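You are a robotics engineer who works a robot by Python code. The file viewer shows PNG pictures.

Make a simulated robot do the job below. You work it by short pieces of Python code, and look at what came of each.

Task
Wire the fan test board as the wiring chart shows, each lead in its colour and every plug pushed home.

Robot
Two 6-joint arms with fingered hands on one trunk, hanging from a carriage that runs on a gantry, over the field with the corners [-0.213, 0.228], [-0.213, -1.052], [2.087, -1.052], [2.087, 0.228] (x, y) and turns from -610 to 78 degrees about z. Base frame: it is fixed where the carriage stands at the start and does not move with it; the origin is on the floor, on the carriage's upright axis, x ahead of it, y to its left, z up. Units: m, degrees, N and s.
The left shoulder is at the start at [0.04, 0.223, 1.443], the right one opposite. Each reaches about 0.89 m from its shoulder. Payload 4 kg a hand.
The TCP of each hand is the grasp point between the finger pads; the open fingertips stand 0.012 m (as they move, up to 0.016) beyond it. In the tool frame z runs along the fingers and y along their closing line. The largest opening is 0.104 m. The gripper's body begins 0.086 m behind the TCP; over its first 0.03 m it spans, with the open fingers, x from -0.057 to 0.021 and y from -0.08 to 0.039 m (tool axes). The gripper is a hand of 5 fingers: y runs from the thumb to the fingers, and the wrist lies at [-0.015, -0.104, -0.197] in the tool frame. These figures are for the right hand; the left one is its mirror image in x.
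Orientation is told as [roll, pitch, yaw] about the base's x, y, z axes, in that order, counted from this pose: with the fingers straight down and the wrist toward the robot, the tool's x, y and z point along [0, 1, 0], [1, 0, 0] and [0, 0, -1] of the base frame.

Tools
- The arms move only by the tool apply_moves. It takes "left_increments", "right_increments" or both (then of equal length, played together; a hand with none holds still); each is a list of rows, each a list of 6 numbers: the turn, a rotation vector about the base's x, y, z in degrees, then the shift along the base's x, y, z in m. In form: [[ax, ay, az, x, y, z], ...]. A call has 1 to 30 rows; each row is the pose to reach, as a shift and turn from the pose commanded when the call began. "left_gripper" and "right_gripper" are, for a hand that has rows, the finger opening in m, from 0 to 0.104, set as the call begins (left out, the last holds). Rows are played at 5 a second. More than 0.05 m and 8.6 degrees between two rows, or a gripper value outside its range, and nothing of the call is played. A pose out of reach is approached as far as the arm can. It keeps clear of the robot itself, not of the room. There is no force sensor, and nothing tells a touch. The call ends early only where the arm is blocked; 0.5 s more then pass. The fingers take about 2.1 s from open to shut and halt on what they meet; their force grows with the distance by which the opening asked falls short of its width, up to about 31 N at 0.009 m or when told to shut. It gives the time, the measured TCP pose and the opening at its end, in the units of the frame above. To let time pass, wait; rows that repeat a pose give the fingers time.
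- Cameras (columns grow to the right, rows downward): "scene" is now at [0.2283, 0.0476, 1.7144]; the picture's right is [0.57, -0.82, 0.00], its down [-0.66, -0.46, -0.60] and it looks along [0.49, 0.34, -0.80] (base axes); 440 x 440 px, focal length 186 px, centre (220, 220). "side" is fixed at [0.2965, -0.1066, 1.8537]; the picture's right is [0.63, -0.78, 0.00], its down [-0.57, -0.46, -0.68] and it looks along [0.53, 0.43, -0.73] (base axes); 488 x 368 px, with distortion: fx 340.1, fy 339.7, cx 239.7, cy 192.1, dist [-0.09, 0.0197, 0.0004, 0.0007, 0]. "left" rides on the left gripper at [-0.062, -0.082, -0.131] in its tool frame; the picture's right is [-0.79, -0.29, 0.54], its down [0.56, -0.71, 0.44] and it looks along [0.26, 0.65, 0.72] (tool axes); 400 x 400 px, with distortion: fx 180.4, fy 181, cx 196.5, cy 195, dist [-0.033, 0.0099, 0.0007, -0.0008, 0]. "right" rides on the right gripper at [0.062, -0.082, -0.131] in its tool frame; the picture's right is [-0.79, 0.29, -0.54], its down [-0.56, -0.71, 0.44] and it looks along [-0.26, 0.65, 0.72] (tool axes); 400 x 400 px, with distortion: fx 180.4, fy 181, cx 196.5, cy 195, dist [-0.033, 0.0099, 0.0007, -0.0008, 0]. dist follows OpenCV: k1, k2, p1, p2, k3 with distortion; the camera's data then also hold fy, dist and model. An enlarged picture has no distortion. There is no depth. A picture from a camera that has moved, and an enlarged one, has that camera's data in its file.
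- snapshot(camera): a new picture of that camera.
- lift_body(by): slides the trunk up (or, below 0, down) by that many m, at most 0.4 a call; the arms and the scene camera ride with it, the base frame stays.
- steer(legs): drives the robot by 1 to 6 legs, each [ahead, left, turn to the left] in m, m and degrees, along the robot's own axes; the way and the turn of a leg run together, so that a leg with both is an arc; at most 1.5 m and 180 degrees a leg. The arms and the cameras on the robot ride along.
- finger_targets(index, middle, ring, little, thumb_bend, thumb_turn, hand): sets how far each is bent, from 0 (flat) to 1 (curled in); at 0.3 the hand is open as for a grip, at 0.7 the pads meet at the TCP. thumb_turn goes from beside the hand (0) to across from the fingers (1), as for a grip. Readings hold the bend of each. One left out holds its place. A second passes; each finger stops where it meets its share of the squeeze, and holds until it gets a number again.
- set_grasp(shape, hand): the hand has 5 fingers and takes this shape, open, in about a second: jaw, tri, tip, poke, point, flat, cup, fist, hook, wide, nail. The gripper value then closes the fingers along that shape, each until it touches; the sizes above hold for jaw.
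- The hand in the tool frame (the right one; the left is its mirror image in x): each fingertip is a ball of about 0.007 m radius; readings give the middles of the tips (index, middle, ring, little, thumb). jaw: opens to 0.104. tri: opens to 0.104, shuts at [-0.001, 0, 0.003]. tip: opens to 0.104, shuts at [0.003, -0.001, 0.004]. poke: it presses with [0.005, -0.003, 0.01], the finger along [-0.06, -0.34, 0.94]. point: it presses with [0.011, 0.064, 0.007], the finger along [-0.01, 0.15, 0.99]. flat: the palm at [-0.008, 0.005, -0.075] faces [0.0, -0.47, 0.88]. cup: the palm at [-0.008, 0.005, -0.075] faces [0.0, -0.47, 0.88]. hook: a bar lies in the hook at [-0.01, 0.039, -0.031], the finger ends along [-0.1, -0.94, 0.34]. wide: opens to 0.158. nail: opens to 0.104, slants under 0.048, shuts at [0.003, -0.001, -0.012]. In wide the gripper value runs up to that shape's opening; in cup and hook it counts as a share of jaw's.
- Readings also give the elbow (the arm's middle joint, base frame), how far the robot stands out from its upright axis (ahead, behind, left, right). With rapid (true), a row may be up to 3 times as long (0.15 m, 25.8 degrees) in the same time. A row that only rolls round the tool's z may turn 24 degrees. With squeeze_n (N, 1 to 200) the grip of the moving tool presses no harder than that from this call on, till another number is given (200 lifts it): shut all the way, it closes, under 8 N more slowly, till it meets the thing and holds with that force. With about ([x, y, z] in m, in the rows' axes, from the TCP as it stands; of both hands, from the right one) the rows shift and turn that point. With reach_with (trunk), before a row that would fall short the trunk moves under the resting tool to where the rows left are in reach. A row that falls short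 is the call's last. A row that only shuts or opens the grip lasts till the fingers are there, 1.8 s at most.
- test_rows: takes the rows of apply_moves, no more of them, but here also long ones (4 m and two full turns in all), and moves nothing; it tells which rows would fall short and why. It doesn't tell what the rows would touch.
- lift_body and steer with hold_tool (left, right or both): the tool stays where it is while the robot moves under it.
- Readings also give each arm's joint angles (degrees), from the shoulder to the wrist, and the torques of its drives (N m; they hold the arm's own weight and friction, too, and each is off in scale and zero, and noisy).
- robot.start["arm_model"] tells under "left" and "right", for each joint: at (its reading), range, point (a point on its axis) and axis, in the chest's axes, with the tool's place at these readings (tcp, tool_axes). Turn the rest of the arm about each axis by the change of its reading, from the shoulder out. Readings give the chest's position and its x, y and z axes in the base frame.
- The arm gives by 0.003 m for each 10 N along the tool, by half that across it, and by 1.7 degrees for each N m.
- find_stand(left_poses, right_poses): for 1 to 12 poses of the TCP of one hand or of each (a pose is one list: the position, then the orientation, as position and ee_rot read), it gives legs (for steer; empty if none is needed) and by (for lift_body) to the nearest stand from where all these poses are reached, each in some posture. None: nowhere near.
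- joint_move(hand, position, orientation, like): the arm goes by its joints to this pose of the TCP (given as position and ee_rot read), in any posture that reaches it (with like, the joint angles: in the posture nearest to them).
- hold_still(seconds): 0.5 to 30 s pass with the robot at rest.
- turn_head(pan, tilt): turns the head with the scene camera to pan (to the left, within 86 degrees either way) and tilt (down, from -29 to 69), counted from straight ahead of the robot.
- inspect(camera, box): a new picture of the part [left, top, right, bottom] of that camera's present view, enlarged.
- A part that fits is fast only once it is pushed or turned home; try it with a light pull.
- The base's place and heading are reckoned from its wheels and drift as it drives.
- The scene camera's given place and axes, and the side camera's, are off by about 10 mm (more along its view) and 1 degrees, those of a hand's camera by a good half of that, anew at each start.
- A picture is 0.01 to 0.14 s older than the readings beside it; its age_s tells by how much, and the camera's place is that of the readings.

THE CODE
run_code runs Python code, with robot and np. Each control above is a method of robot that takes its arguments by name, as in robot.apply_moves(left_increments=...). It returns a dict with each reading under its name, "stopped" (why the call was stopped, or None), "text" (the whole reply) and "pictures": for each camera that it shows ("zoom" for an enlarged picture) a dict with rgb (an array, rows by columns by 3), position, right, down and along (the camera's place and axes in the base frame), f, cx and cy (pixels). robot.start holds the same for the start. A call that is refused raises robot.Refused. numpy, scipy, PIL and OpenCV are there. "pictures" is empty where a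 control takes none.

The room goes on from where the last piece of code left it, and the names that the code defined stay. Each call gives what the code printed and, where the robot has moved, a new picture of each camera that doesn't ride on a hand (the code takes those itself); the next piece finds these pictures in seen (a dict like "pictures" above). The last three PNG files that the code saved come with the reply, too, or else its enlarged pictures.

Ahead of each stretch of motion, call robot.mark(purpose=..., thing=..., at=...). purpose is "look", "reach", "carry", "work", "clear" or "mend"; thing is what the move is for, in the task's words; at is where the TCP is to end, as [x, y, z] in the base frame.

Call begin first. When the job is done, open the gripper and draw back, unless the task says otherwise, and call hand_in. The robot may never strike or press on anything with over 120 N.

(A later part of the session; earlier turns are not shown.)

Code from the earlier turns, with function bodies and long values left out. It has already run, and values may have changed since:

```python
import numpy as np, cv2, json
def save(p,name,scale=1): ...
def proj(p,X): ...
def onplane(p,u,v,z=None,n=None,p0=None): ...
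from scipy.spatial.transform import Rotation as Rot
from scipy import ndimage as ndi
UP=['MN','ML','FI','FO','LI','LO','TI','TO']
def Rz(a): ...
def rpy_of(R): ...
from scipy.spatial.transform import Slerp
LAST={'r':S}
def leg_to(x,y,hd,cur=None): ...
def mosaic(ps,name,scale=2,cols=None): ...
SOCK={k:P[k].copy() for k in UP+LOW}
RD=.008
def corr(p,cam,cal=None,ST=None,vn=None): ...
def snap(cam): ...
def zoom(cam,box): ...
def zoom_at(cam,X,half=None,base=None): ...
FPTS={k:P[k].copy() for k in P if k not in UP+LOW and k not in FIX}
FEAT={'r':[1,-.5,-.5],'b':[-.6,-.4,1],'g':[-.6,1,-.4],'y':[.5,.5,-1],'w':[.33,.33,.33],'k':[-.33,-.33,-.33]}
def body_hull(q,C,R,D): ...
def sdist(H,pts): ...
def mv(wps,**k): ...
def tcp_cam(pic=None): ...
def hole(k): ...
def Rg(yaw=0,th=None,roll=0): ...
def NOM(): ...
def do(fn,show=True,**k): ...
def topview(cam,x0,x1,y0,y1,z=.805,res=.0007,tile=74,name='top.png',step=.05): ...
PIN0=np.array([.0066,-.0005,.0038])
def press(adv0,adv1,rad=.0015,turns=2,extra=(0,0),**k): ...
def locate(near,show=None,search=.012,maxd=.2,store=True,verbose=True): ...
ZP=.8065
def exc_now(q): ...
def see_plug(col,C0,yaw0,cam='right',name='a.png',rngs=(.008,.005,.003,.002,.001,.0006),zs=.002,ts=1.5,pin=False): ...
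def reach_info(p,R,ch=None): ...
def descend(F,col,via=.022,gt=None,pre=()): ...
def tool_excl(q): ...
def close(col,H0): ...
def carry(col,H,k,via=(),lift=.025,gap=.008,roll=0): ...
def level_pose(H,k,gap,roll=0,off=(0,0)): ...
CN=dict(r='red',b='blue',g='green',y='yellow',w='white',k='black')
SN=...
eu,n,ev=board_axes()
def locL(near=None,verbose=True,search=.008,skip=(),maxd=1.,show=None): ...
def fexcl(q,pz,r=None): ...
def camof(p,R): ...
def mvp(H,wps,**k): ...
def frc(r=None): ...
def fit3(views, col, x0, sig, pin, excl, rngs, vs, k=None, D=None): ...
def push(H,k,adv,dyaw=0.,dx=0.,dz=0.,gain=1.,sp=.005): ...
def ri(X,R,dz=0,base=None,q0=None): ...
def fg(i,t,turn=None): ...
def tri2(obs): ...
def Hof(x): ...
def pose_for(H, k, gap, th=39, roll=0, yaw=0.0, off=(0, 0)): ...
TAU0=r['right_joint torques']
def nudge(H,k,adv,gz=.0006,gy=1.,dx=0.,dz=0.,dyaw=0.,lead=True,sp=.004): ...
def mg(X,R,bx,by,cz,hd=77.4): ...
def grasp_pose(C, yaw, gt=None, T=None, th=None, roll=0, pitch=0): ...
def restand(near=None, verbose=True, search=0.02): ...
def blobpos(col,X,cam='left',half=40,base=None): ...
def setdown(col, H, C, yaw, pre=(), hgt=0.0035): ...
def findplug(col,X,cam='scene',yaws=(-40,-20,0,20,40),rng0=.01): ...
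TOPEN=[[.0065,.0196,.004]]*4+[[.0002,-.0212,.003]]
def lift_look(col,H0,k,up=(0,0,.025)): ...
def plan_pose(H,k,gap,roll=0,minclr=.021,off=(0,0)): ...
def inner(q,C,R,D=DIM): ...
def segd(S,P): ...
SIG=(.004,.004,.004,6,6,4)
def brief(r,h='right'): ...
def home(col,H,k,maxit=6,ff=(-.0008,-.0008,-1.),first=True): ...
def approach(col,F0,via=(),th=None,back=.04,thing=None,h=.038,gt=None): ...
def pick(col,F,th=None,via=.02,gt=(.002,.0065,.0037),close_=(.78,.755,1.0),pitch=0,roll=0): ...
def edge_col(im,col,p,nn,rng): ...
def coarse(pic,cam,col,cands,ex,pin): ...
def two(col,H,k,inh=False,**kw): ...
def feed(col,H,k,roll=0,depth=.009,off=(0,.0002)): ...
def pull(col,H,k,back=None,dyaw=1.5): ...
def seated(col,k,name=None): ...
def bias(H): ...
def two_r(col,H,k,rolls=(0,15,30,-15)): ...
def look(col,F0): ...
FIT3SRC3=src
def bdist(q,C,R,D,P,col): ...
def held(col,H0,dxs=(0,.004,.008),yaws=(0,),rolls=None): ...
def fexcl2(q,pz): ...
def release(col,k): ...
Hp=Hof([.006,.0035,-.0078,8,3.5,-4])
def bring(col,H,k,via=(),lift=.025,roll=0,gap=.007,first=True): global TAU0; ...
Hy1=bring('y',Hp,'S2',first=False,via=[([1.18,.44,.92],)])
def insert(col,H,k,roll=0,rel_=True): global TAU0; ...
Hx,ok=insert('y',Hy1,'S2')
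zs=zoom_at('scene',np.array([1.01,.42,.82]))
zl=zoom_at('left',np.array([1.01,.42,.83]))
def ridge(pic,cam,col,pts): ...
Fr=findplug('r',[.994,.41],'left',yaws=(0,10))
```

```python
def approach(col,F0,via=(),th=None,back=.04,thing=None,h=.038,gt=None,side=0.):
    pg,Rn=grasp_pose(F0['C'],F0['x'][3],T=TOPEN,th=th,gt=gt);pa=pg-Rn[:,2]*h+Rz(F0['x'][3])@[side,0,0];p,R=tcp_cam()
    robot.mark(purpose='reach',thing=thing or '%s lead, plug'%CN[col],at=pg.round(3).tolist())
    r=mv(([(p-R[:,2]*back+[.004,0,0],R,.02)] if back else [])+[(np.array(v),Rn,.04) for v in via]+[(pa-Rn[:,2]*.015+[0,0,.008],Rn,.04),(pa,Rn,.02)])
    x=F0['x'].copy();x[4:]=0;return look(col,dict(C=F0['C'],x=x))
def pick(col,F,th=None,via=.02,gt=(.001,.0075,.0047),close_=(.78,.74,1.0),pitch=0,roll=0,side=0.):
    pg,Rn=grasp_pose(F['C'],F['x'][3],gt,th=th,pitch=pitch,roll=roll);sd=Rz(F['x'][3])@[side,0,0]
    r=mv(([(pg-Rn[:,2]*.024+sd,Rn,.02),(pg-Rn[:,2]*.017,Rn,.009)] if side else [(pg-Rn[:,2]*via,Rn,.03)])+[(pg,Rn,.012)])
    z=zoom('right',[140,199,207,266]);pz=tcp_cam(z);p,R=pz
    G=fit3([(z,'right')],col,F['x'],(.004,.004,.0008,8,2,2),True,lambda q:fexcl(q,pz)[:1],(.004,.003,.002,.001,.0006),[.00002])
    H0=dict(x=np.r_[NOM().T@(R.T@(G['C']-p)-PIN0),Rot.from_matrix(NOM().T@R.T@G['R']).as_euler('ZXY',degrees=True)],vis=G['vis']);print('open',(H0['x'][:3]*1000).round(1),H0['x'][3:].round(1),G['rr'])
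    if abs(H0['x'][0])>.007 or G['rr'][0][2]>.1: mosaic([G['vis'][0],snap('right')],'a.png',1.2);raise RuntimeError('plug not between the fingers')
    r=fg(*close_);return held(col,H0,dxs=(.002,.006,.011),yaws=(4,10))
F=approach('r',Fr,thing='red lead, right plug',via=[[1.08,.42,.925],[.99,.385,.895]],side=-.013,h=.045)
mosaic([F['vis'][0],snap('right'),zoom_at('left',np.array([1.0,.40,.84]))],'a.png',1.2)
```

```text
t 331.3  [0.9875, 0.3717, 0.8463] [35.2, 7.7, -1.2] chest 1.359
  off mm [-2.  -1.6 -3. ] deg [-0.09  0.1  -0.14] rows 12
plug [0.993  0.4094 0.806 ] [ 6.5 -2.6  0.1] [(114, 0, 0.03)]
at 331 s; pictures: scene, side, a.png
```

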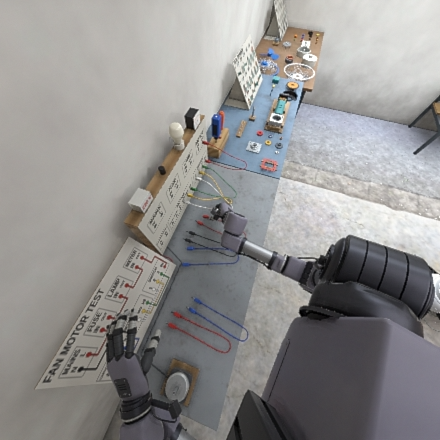

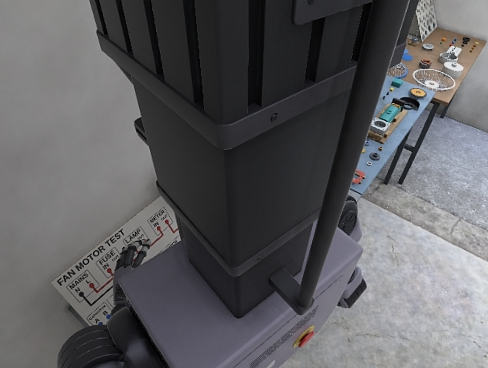

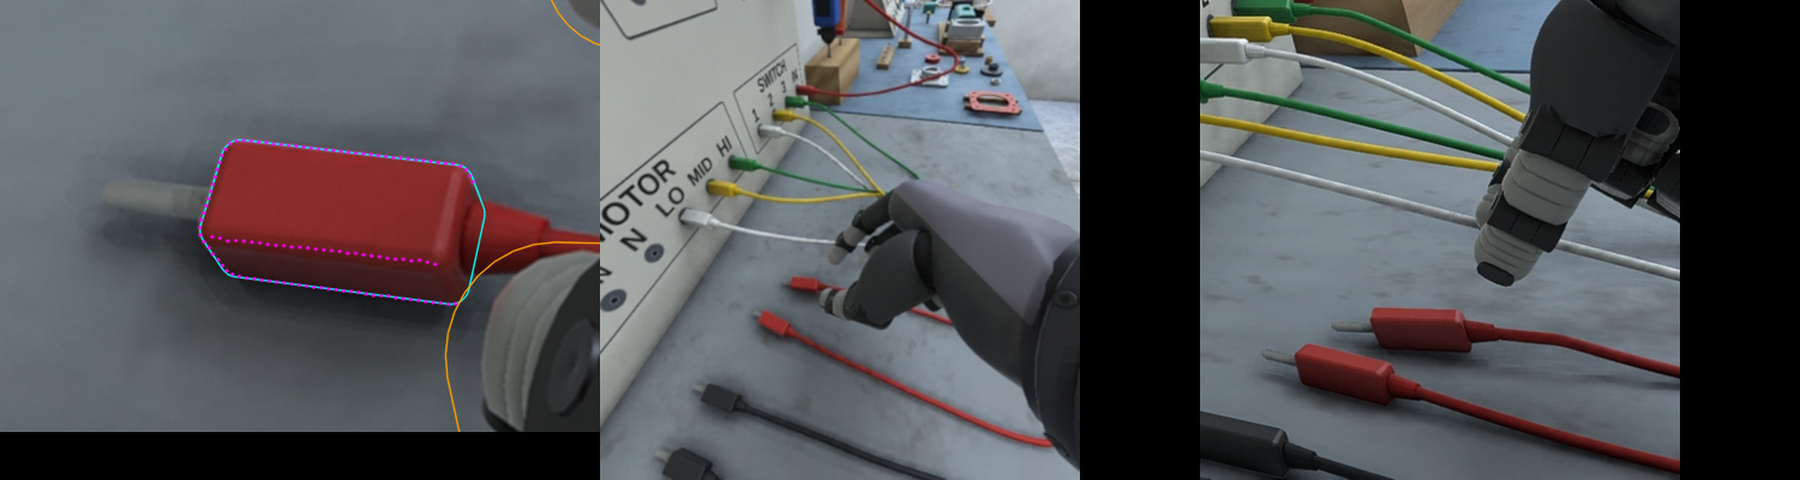

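```python
Hr=pick('r',F,side=-.012)
def plan_H(H):
    x=H['x'].copy()
    if x[0]<.011: x[2]=min(x[2],-.0075)
    return Hof(x)
p,R=tcp_cam()
Hr1=bring('r',plan_H(Hr),'LO',via=[(p+[-.008,0,.06],R),([1.04,.44,.97],)],lift=.02)
zs=zoom_at('scene',np.array([1.0,.38,.83]),half=45)
mosaic(Hr1['vis']+[zs],'a.png',1.2)
```

```text
t 332.8  [0.99, 0.3958, 0.813] [35.3, 7.8, -4.1] chest 1.359
  off mm [-1.2 -1.4  0.2] deg [ 0.02  0.2  -0.09] rows 6
open [ 2.4  5.2 -8.1] [-0.6 -4.3 -0.2] [(114, 41, 0.04)]
t 333.9 [0.68, 1.0, 1.0, 1.0, 0.7, 1.0] [0.0068, 0.0125, 0.0029] [-0.0005, -0.0074, 0.0046]
held [ 1.9  2.9 -1.8] [ -1.2  -2.3 -16.4] [(66, 40, 0.04)]
th 38.25 clr 41 [38.  8. -9.]
t 336.5  [1.1286, 0.4783, 1.0038] [37.3, 8.0, -9.0] chest 1.359
  off mm [ 0.5 -0.9 -1.9] deg [-0.22  0.03  0.03] rows 11
held [ 2.7  3.6 -2.4] [ -4.1  -2.1 -15.4] [(66, 41, 0.04)]
 inhand [ 4.8  4.7 -6.8] [ -4.2  -2.7 -11.4] | tip [ 4.6 -5.3 -0. ] GAP 18.8 ang [-2.8 -0.6] sd [0.3 0.4] [(50, 41, 0.02), (63, 26, 0.2)] cam 67 ns 3 F [0. 0. 0.]
 inhand [ 4.8  4.7 -6.8] [ -4.2  -2.8 -11.3] | tip [ 4.6 -5.3 -0.1] GAP 18.8 ang [-2.9 -0.7] sd [0.3 0.4] [(50, 41, 0.03), (62, 26, 0.18)] cam 67 ns 3 F [0. 0. 0.]
at 337 s; pictures: scene, side, a.png
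```

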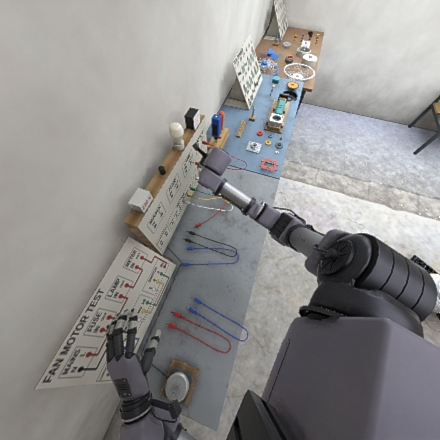

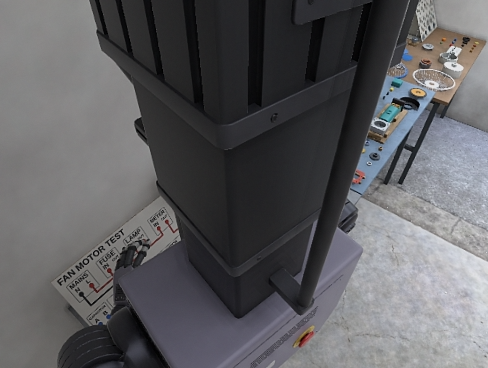

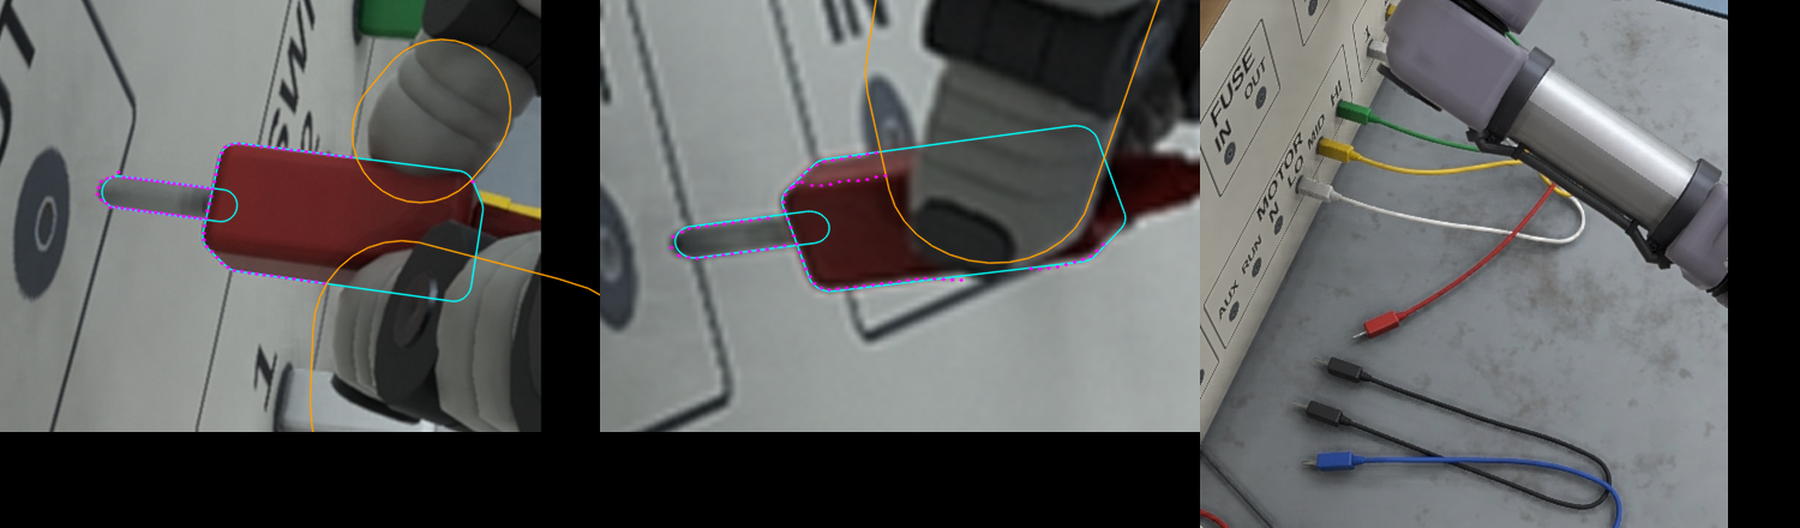

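```python
Hx,ok=insert('r',Hr1,'LO');print(ok,LAST['r']['right_bend'])
```

```text
t 338.0  [1.127, 0.4895, 1.0026] [37.8, 7.8, -6.5] chest 1.358
  off mm [ 1.1 -3.5 -2.4] deg [-0.25 -0.27 -0.61] rows 6
 inhand [ 4.5  4.1 -6.8] [ -1.7   0.  -11.9] | tip [-0.2  6.7  0.3] GAP 6.7 ang [2.1 2.7] sd [0.5 0.5] [(50, 0, 0.02), (59, 0, 0.18)] cam 60 ns 3 F [ 0.4  3.9 -0.2]
t 339.6  [1.1261, 0.4986, 1.0034] [37.8, 7.8, -9.5] chest 1.359
  off mm [ 1.9 -5.3 -1. ] deg [-0.18  0.08 -0.11] rows 6
 inhand [ 4.3  2.5 -6.6] [ -1.2  -2.1 -12.4] | tip [ 0.  13.6  0.2] GAP -0.1 ang [-0.5  0.5] sd [0.6 0.7] [(50, 0, 0.03), (51, 0, 0.17)] cam 47 ns 2 F [-2.  11.  -0.7]
t 340.7  [1.1239, 0.4942, 1.004] [38.3, 8.0, -7.7] chest 1.359
  off mm [-2.1  7.5 -1.5] deg [0.43 0.12 0.07] rows 4
 inhand [ 5.2  5.  -7.5] [ -4.5  -4.  -11.2] | tip [ 0.4 13.4 -0.1] GAP 0.0 ang [-2. -1.] sd [0.6 0.6] [(51, 0, 0.03), (61, 0, 0.15)] cam 54 ns 2 F [-3.1 -6.8  4. ]
t 341.9 [0.6, 1.0, 1.0, 1.0, 0.6, 1.0] [0.0071, 0.02, 0.0046] [-0.0007, -0.0215, 0.0032]
True [0.6, 1.0, 1.0, 1.0, 0.6, 1.0]
at 342 s; pictures: scene, side, a.png
```

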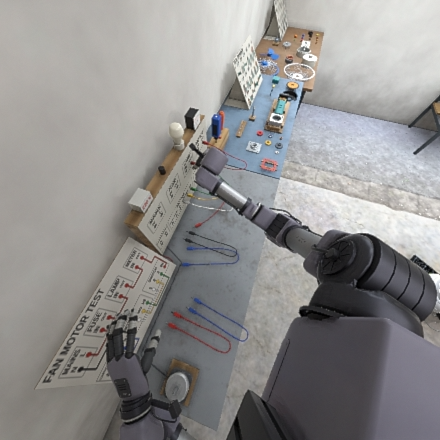

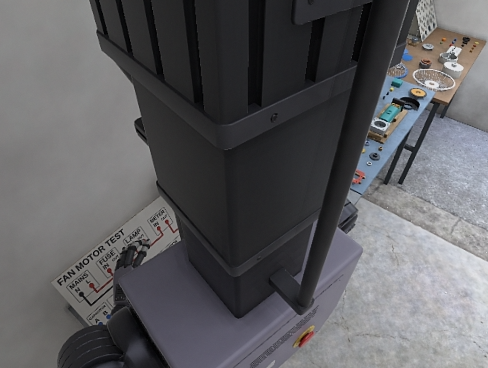

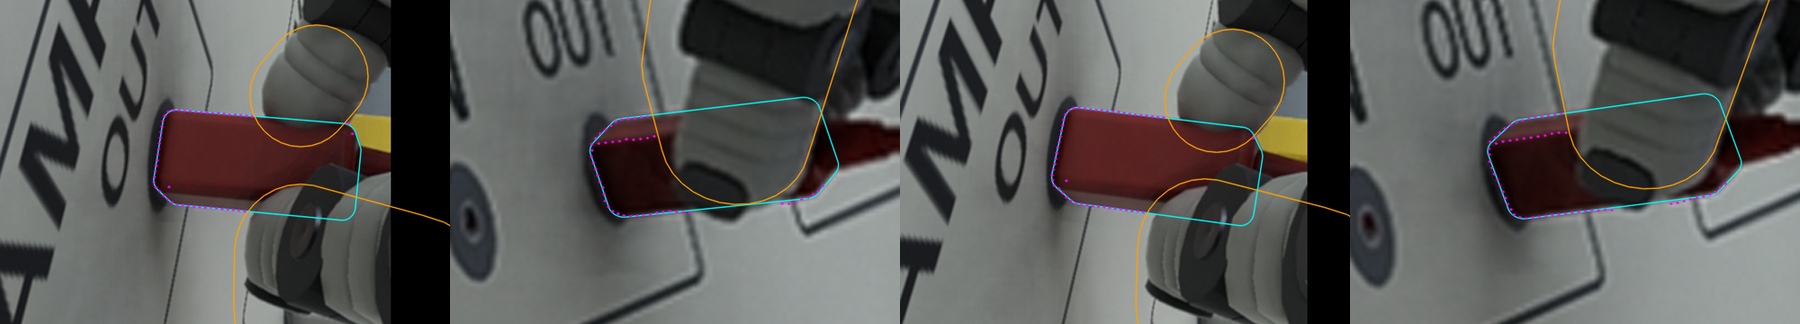

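```python
def pull(col,H,k,back=None,dyaw=1.5):
    p,R=H['pz'];robot.mark(purpose='work',thing='%s lead, light pull on the plug in %s'%(CN[col],SN[k]),at=(p-n*.004).round(3).tolist())
    back=back or float(np.clip((.00075 if k in UP else .00092)*frc()[1]+.0027,.008,.015))
    Rr=Rz(dyaw);r=mvp(H,[(hole(k)+Rr@(p-hole(k))-n*back+ev*.0005+eu*.0005,Rr@R,.006)])
    return two(col,Hof(H['x']+[0,.0018,0,-1.5,0,0]),k,inh=True,sig=SIG)
Xr=onplane(corr(zs,'scene'),(1382-1200)/1.2,325/1.2,ZP);Fr=findplug('r',Xr,'left',yaws=(35,50,65))
F=approach('r',Fr,thing='red lead, other plug',via=[[.99,.41,1.0]],th=33,h=.045)
mosaic([F['vis'][0],snap('right'),zoom_at('left',np.array([.97,.40,.85]),half=45)],'a.png',1.2)
```

```text
found [0.9377 0.4327 0.8061] [48.   0.2  0.3] [(129, 0, 0.11)]
t 345.3  [0.9648, 0.4079, 0.8483] [32.2, 6.7, 37.1] chest 1.359
  off mm [ 0.9  0.  -1.8] deg [ 0.1  -0.34 -0.  ] rows 15
plug [0.9365 0.4289 0.8052] [46.8 -0.3 -0.2] [(118, 0, 0.02)]
at 345 s; pictures: scene, side, a.png
```

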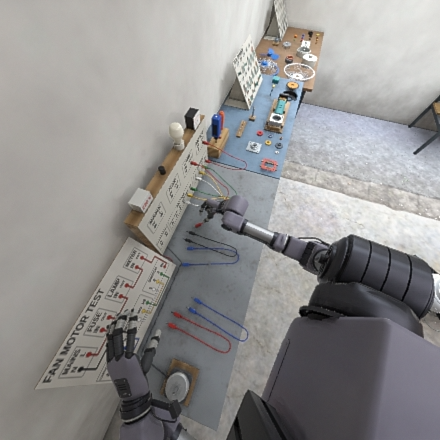

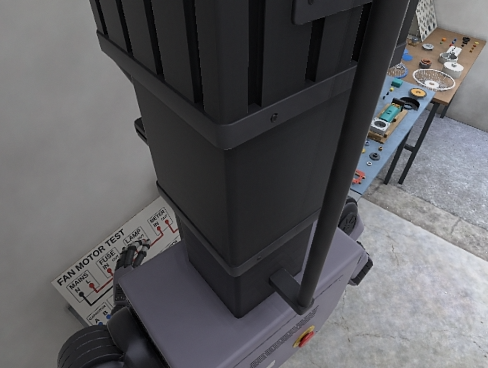

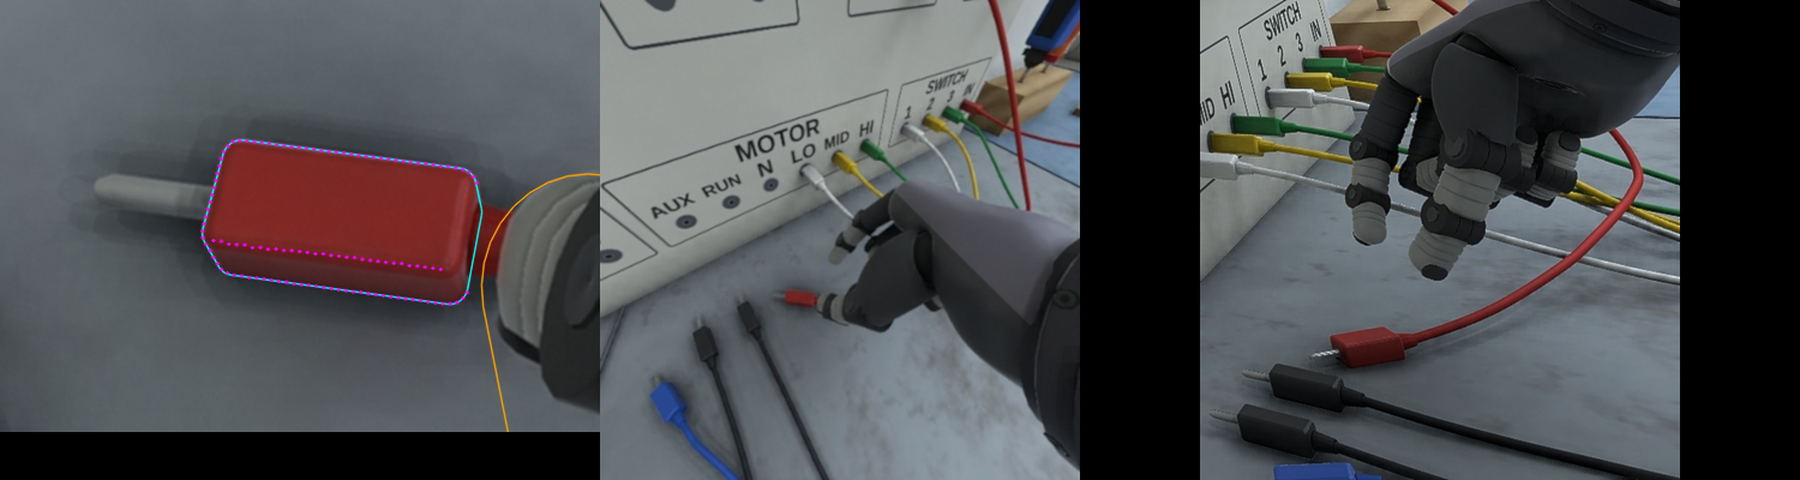

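```python
Hr=pick('r',F,th=33)
p,R=tcp_cam();Ra=plan_pose(plan_H(Hr),'TI',.007)[1];Rm=Slerp([0,1],Rot.from_matrix([R,Ra]))(.5).as_matrix()
Hr1=bring('r',plan_H(Hr),'TI',via=[([.965,.43,.95],Rm),([1.05,.43,1.055],),([1.19,.44,1.055],)])
mosaic(Hr1['vis']+[snap('left')],'a.png',1.2)
```

```text
t 346.6  [0.9439, 0.4195, 0.8123] [32.1, 7.4, 35.9] chest 1.359
  off mm [-0.8 -0.5 -0.1] deg [-0.39  0.16 -0.06] rows 5
open [ 0.1  4.1 -7.4] [ 0.   3.2 -0.4] [(119, 43, 0.03)]
t 347.7 [0.65, 1.0, 1.0, 1.0, 0.7, 1.0] [0.0072, 0.0152, 0.0028] [-0.0006, -0.0032, 0.0023]
held [ 5.4  2.1 -7.9] [11.2  2.9 -4.5] [(65, 46, 0.02)]
th 39.25 clr 25 [ 39.   8. -21.]
t 351.6  [1.2125, 0.4802, 1.0002] [38.5, 8.1, -21.2] chest 1.359
  off mm [ 0.  -1.5 -2.9] deg [-0.05 -0.07  0.04] rows 18
held [  8.5   4.2 -14.1] [9.2 4.7 6.4] [(71, 46, 0.04)]
 inhand [ 6.   2.9 -8.2] [9.1 3.5 4. ] | tip [ 1.7 -4.6 -2.3] GAP 18.0 ang [-1.9  6.9] sd [0.4 0.7] [(70, 47, 0.14), (26, 26, 0.12)] cam 51 ns 1 F [0. 0. 0.]
 inhand [ 5.7  2.8 -7.9] [ 8.5  3.4 -2.7] | tip [ 1.6 -4.7 -2.3] GAP 18.1 ang [-2.6  6.8] sd [0.4 0.7] [(69, 46, 0.04), (27, 24, 0.12)] cam 51 ns 1 F [0. 0. 0.]
at 352 s; pictures: scene, side, a.png
```

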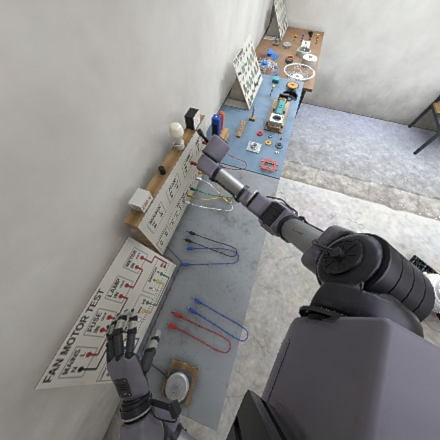

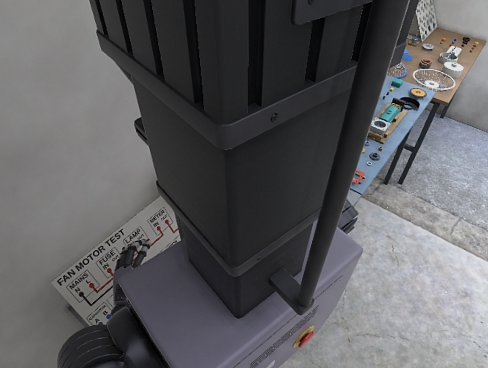

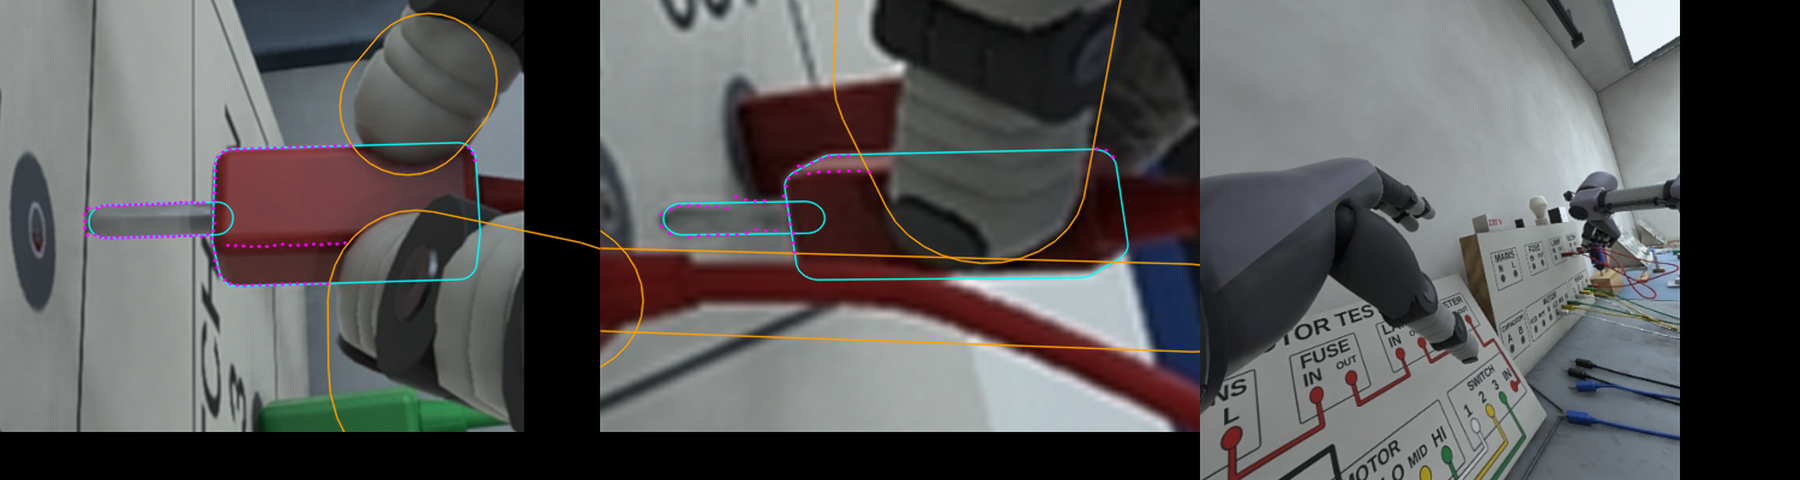

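```python
A72=np.linspace(0,2*np.pi,72,endpoint=False)
def disc_hull(q,k,o):
    D_=proj(q,SOCK[k]-o+RD*(np.cos(A72)[:,None]*eu+np.sin(A72)[:,None]*ev));return D_[cv2.convexHull((D_*64).astype('float32'),returnPoints=False).ravel()]
src=FIT3SRC3.replace("            E.append((eb,ep,sc))","""            ed=np.zeros((0,2))
            if DISC[0] and (SOCK[DISC[0]]-q['position'])@n>.012 and np.linalg.norm(C-SOCK[DISC[0]])<.045:
                p,nn=samples(disc_hull(q,DISC[0],off(x,i)),max(1.5,.0008*sc));kk=(sdist(Hb,p)>max(2,.0006*sc))&(sdist(pin_hull(q,Ci,R,D),p)>3)
                for Hx in EX[i]: kk&=sdist(Hx,p)>0
                if kk.any(): ed=_edges(-im.mean(2),p[kk],nn[kk],max(2,max(rg_,.0012 if rg_>.0012 else 0)*sc),True,3.)
            ED[i]=ed
            E.append((eb,ep,sc))""").replace("    for rg_ in rngs:\n","    ED={}\n    for rg_ in rngs:\n").replace("                if len(ep):res.append(","                if len(ED[i]):res.append(sdist(disc_hull(q,DISC[0],off(z,i)),ED[i])/s_)\n                if len(ep):res.append(").replace("for e in np.vstack([eb,ep]):","for e in np.vstack([eb,ep,ED[i]]):")
exec(src);FIT3SRC4=src
Hr1=two('r',Hr1,'TI');print(Hr1['W']['off']*1000);mosaic(Hr1['vis'],'a.png',1.4)
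```

```text
inhand [ 5.9  2.9 -7.9] [9.2 3.6 4.5] | tip [ 1.4 -4.8 -2.4] GAP 18.2 ang [-1.9  6.9] sd [0.4 0.8] [(70, 45, 0.14), (24, 25, 0.16)] cam 51 ns 1 F [0. 0. 0.]
[[-0.12954479 -0.0680018   0.22714234]
 [ 0.00836294 -0.03802825 -0.05060012]]
at 352 s; pictures: a.png
```

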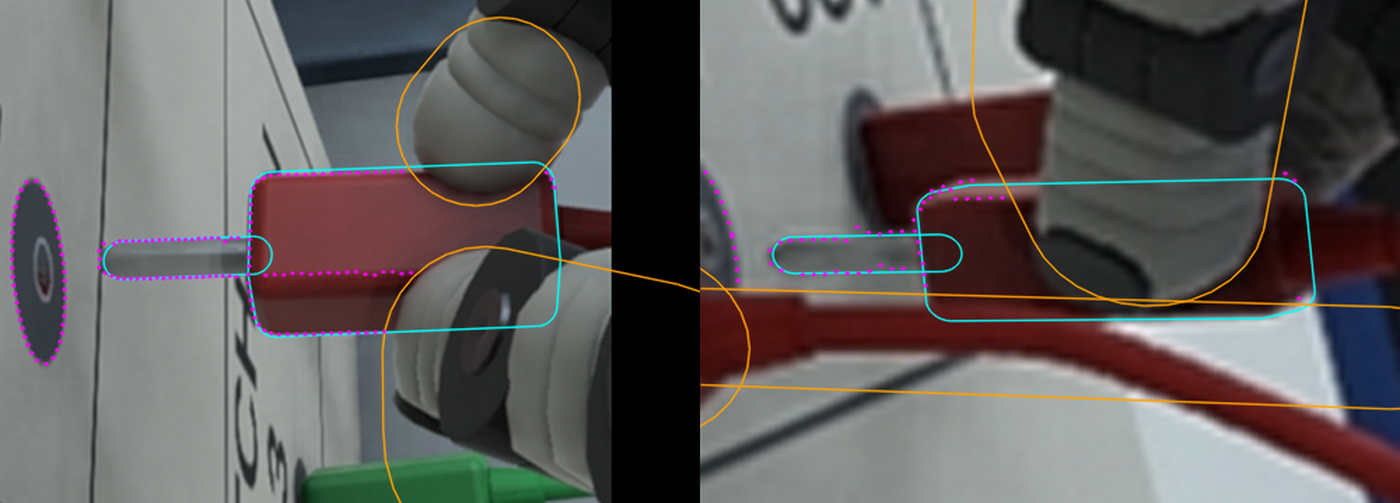

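```python
def bdist(q,C,R,D,P,col):
    d=sdist(body_hull(q,C,R,D),P)
    if col=='w' or q['f']/((C-q['position'])@q['along'])>3.5:
        for S in inner(q,C,R,D)[:3 if col=='w' else 1]: e=segd(S,P);d=np.where(np.abs(e)<np.abs(d),e*(.6 if col=='w' else .15),d)
    return d
Hr1=two_r('r',Hr1,'TI',rolls=(0,-7))
Hx,ok=insert('r',Hr1,'TI');print(ok,LAST['r']['right_bend'])
```

```text
inhand [ 5.6  2.8 -7.7] [ 8.6  3.7 -3.6] | tip [ 1.5 -4.8 -2.3] GAP 18.2 ang [-2.4  7.1] sd [0.4 0.7] [(69, 47, 0.03), (26, 24, 0.11)] cam 51 ns 1 F [0. 0. 0.]
t 353.4  [1.2122, 0.4903, 1.0077] [36.7, 8.2, -19.2] chest 1.359
  off mm [-0.3 -4.5  0.2] deg [-0.22  0.38 -0.31] rows 7
 inhand [ 6.   1.7 -9.3] [ 8.8 -4.4 -3. ] | tip [ 0.1  3.9 -0.1] GAP 9.6 ang [-0.  -2.9] sd [0.5 0.4] [(63, 0, 0.02), (63, 0, 0.13)] cam 41 ns 1 F [0.2 3.8 0.5]
t 355.1  [1.2126, 0.5008, 1.0057] [36.4, 8.1, -20.1] chest 1.36
  off mm [ 1.6 -7.2 -1. ] deg [-0.33  0.07  0.05] rows 7
 inhand [ 7.   0.9 -9. ] [ 9.6 -0.6 -2.9] | tip [ 0.1 13.6  0.1] GAP -0.1 ang [-0.1  0.6] sd [0.5 0.5] [(63, 0, 0.03), (37, 0, 0.08)] cam 29 ns 0 F [ 0.3 11.7 -2. ]
t 356.4  [1.2109, 0.498, 1.0065] [36.9, 7.9, -18.6] chest 1.358
  off mm [-1.5  6.1 -1.3] deg [ 0.39 -0.32 -0.15] rows 4
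 inhand [ 7.2  2.7 -9.3] [ 6.4 -1.5 -1.4] | tip [ 0.4 13.5  0.2] GAP 0.0 ang [-1.9  0.3] sd [0.6 0.5] [(62, 0, 0.03), (42, 0, 0.07)] cam 34 ns 0 F [-2.  -3.3  2.1]
t 357.5 [0.6, 1.0, 1.0, 1.0, 0.59, 1.0] [0.0064, 0.0204, 0.0037] [-0.0004, -0.0208, 0.003]
True [0.6, 1.0, 1.0, 1.0, 0.59, 1.0]
at 358 s; pictures: scene, side, a.png
```

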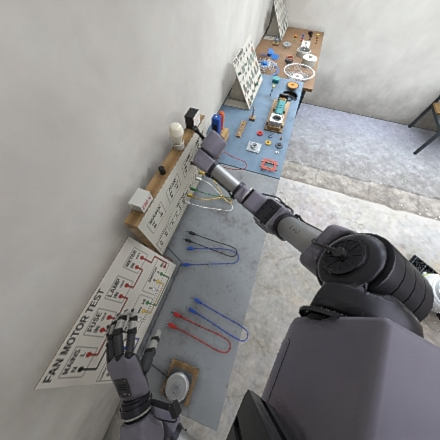

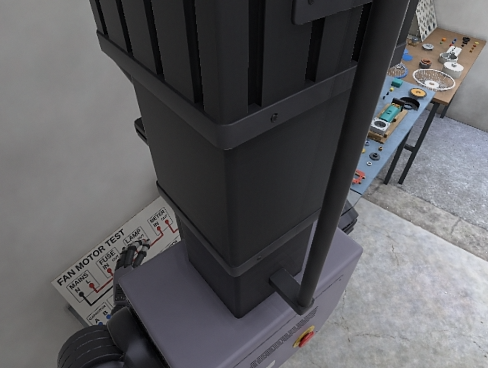

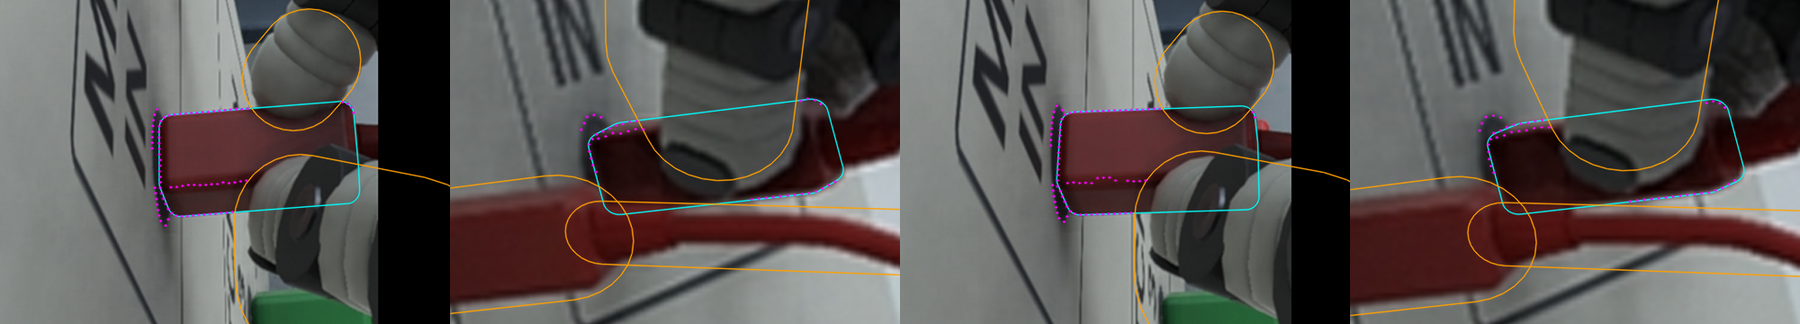

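```python
P_=topview('scene',.66,.86,.38,.60,z=.8025,res=.00022,name='a.png',step=.02)
zs=zoom_at('scene',np.array([.74,.49,.81]),half=22);save(zs,'b.png',2)
print(corr(zs,'scene')['position'],[k for k in FPTS if not k.startswith('p_')])
```

```text
[0.5975683  0.21654142 1.62027083] ['BR', 'TL', 'TLb', 'TR', 'cAUX', 'cFO', 'cHI', 'cLO', 'cMID', 'cRUN']
at 358 s; pictures: a.png, b.png
```

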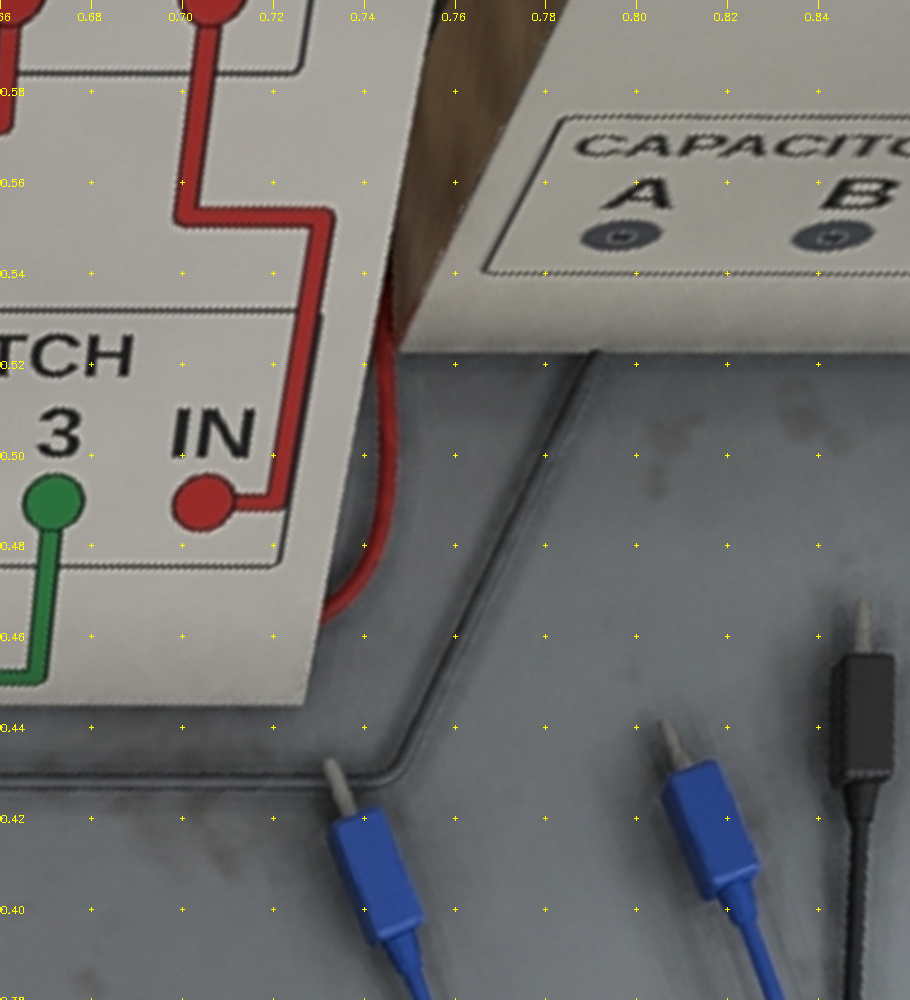

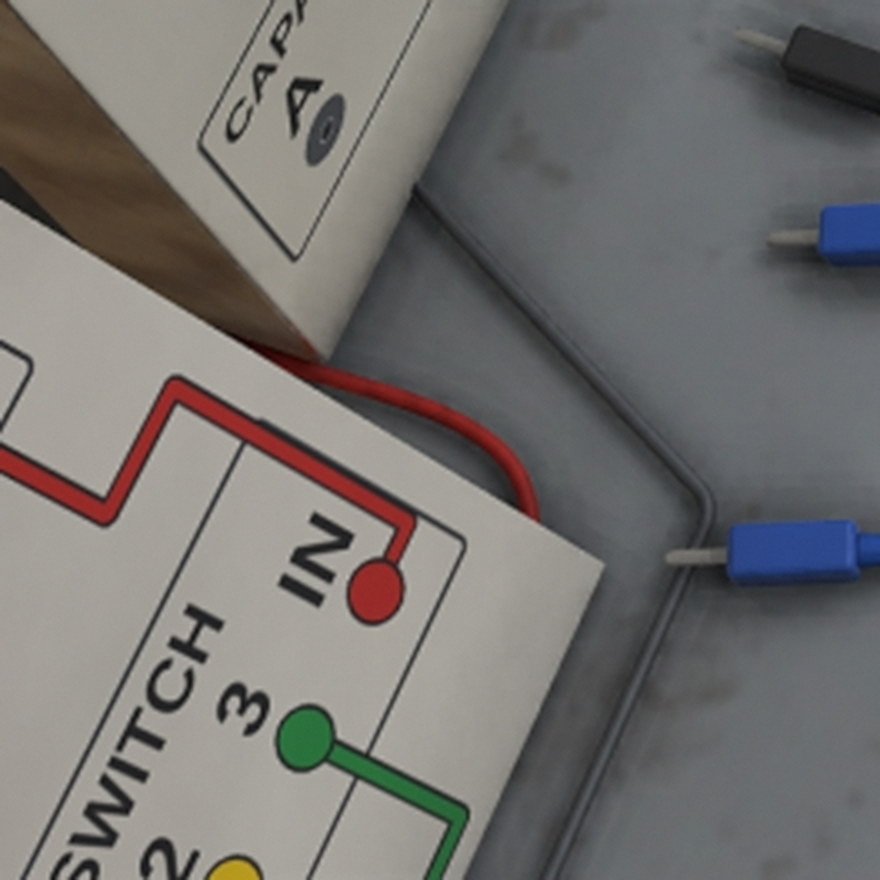

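```python
Fk=findplug('k',[.888,.442],'left',yaws=(0,))
pg,Rn=grasp_pose(Fk['C'],Fk['x'][3],T=TOPEN);pa=pg-Rn[:,2]*.055;p,R=tcp_cam();bx=.33;sh=LAST['r']['robot x, y, heading'][0]-bx
print([mg(X_,R_,bx,.045,1.359) for X_,R_ in[(pg,Rn),([.96,.505,.868],Rg(-10,38)),([.737,.469,.808],Rg(90)),([.83,.36,.93],Rg(90)),([.69,.2,.83],Rg(90)),([1.07,.505,1.0],Rg(-10,38))]])
robot.mark(purpose='reach',thing='black lead, right plug',at=pg.round(3).tolist())
r=mv([(p-R[:,2]*.05+[.004,0,.005],R,.02),(np.array([1.10,.43,1.07]),Rn,.04)])
r=do('steer',legs=[leg_to(bx,.045,77.4)]);restand()
F=approach('k',Fk,thing='black lead, right plug',back=0,via=[[.895,.41,.96]])
mosaic([F['vis'][0],snap('right'),snap('left')],'a.png',1.2)
```

```text
found [0.889  0.4438 0.8063] [-0.4 -0.   2.3] [(141, 0, 0.05)]
[37, 39, 44, 43, 18, 49]
t 359.6  [1.1007, 0.4296, 1.0691] [35.1, 7.4, -11.0] chest 1.359
  off mm [ 0.5 -0.6 -0.9] deg [-0.23 -0.16 -0.13] rows 8
t 361.2  [0.9521, 0.4323, 1.0712] [35.1, 7.5, -11.0] chest 1.359
stand 7 [-0.5  1. ] -0.11 n 9 10 cost 2.6 [ 1.   0.4 -0.1] [-0.7  0.1 -0.2]
t 364.0  [0.8886, 0.4112, 0.8429] [35.1, 7.5, -11.0] chest 1.359
  off mm [ 1.1  1.  -0.2] deg [-0.21 -0.06 -0.13] rows 9
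plug [0.8893 0.4403 0.8075] [-0.9 -0.5  0.7] [(94, 0, 0.07)]
at 364 s; pictures: scene, side, a.png
```

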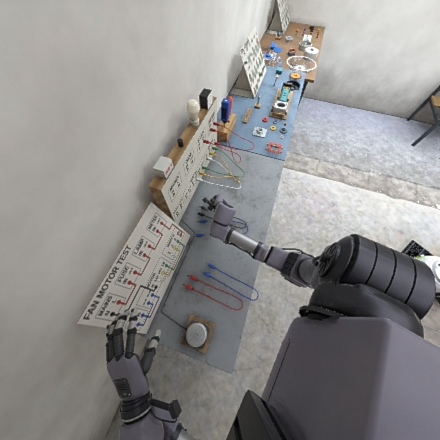

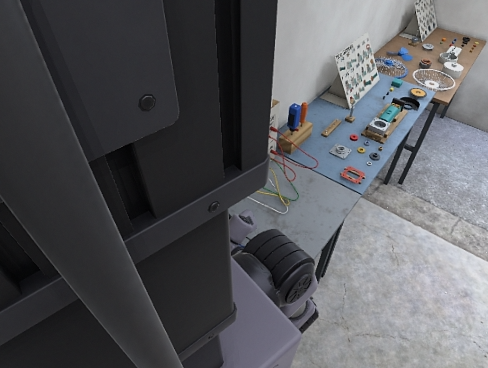

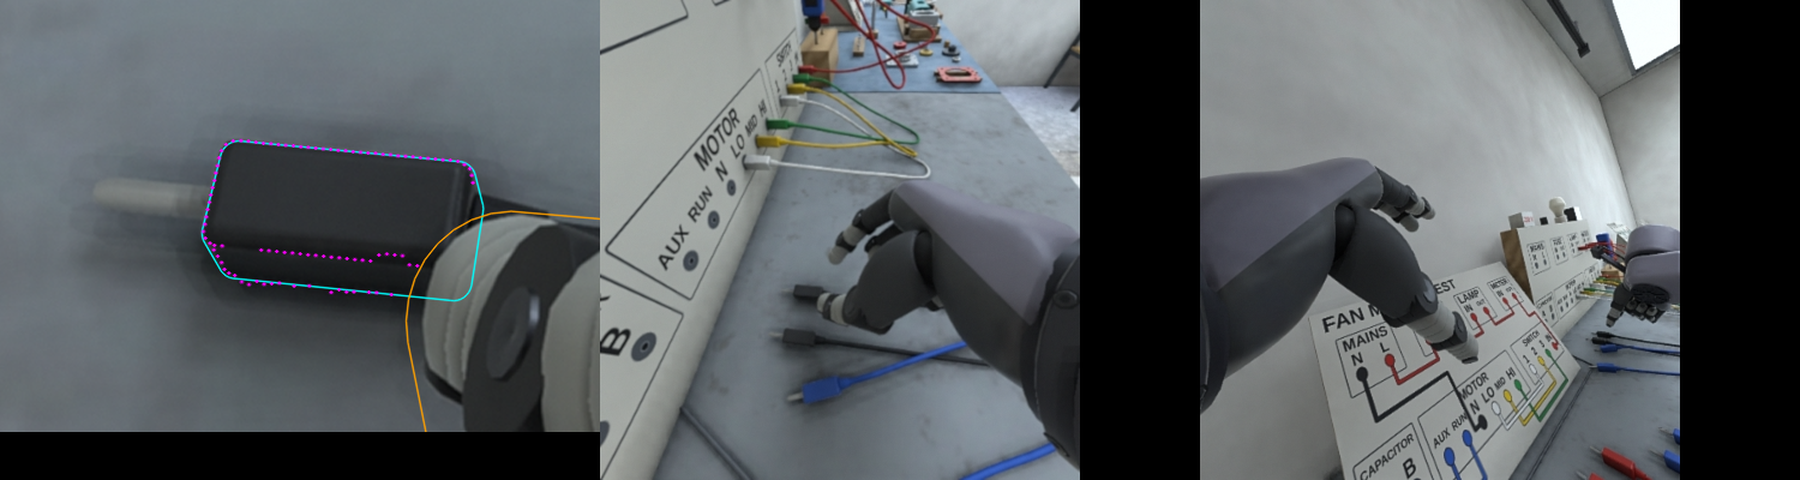

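```python
print(F['x'],F['rr'])
mosaic([F['vis'][0],snap('right'),snap('left')],'a.png',1.3)
```

```text
[ 0.88926263  0.44028806  0.8075404  -0.87142924 -0.53699924  0.69287624] [(94, 0, 0.07)]
at 364 s; pictures: a.png
```

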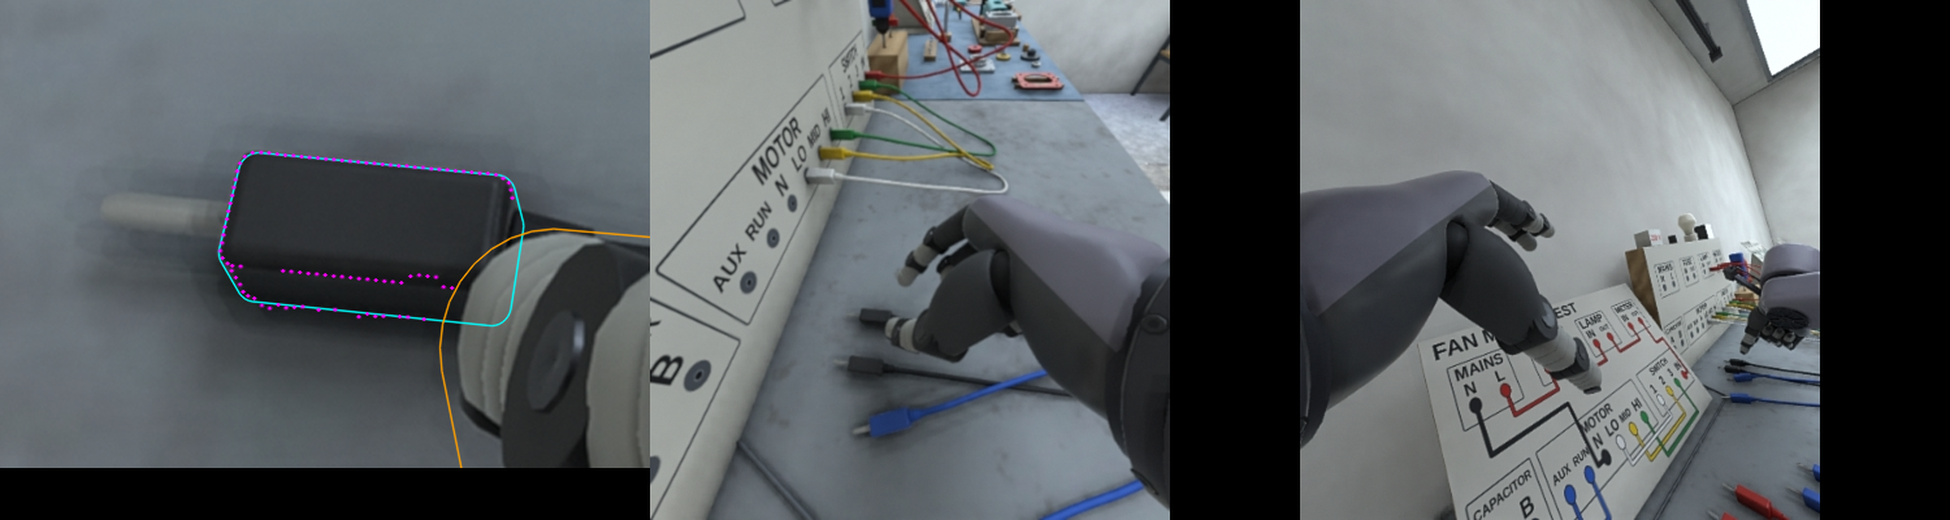

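```python
F['C']=np.array([.8898,.4407,.8061]);F['x'][:3]=F['C']
Hk=pick('k',F)
mosaic([Hk['vis'][0],snap('right')],'a.png',1.3)
```

```text
t 365.2  [0.8878, 0.4259, 0.8128] [35.2, 7.3, -11.3] chest 1.359
  off mm [-0.  -3.  -0.3] deg [-0.15 -0.27  0.05] rows 4
open [-1.8  5.5 -6.5] [-1.2  1.   3.7] [(99, 42, 0.11)]
Traceback (most recent call last):
  File "code179", line 2, in <module>
    Hk=pick('k',F)
  File "code168", line 12, in pick
    if abs(H0['x'][0])>.007 or G['rr'][0][2]>.1: mosaic([G['vis'][0],snap('right')],'a.png',1.2);raise RuntimeError('plug not between the fingers')
                                                                                                 ^^^^^^^^^^^^^^^^^^^^^^^^^^^^^^^^^^^^^^^^^^^^^^^^^^
RuntimeError: plug not between the fingers
at 365 s; pictures: scene, side, a.png
```

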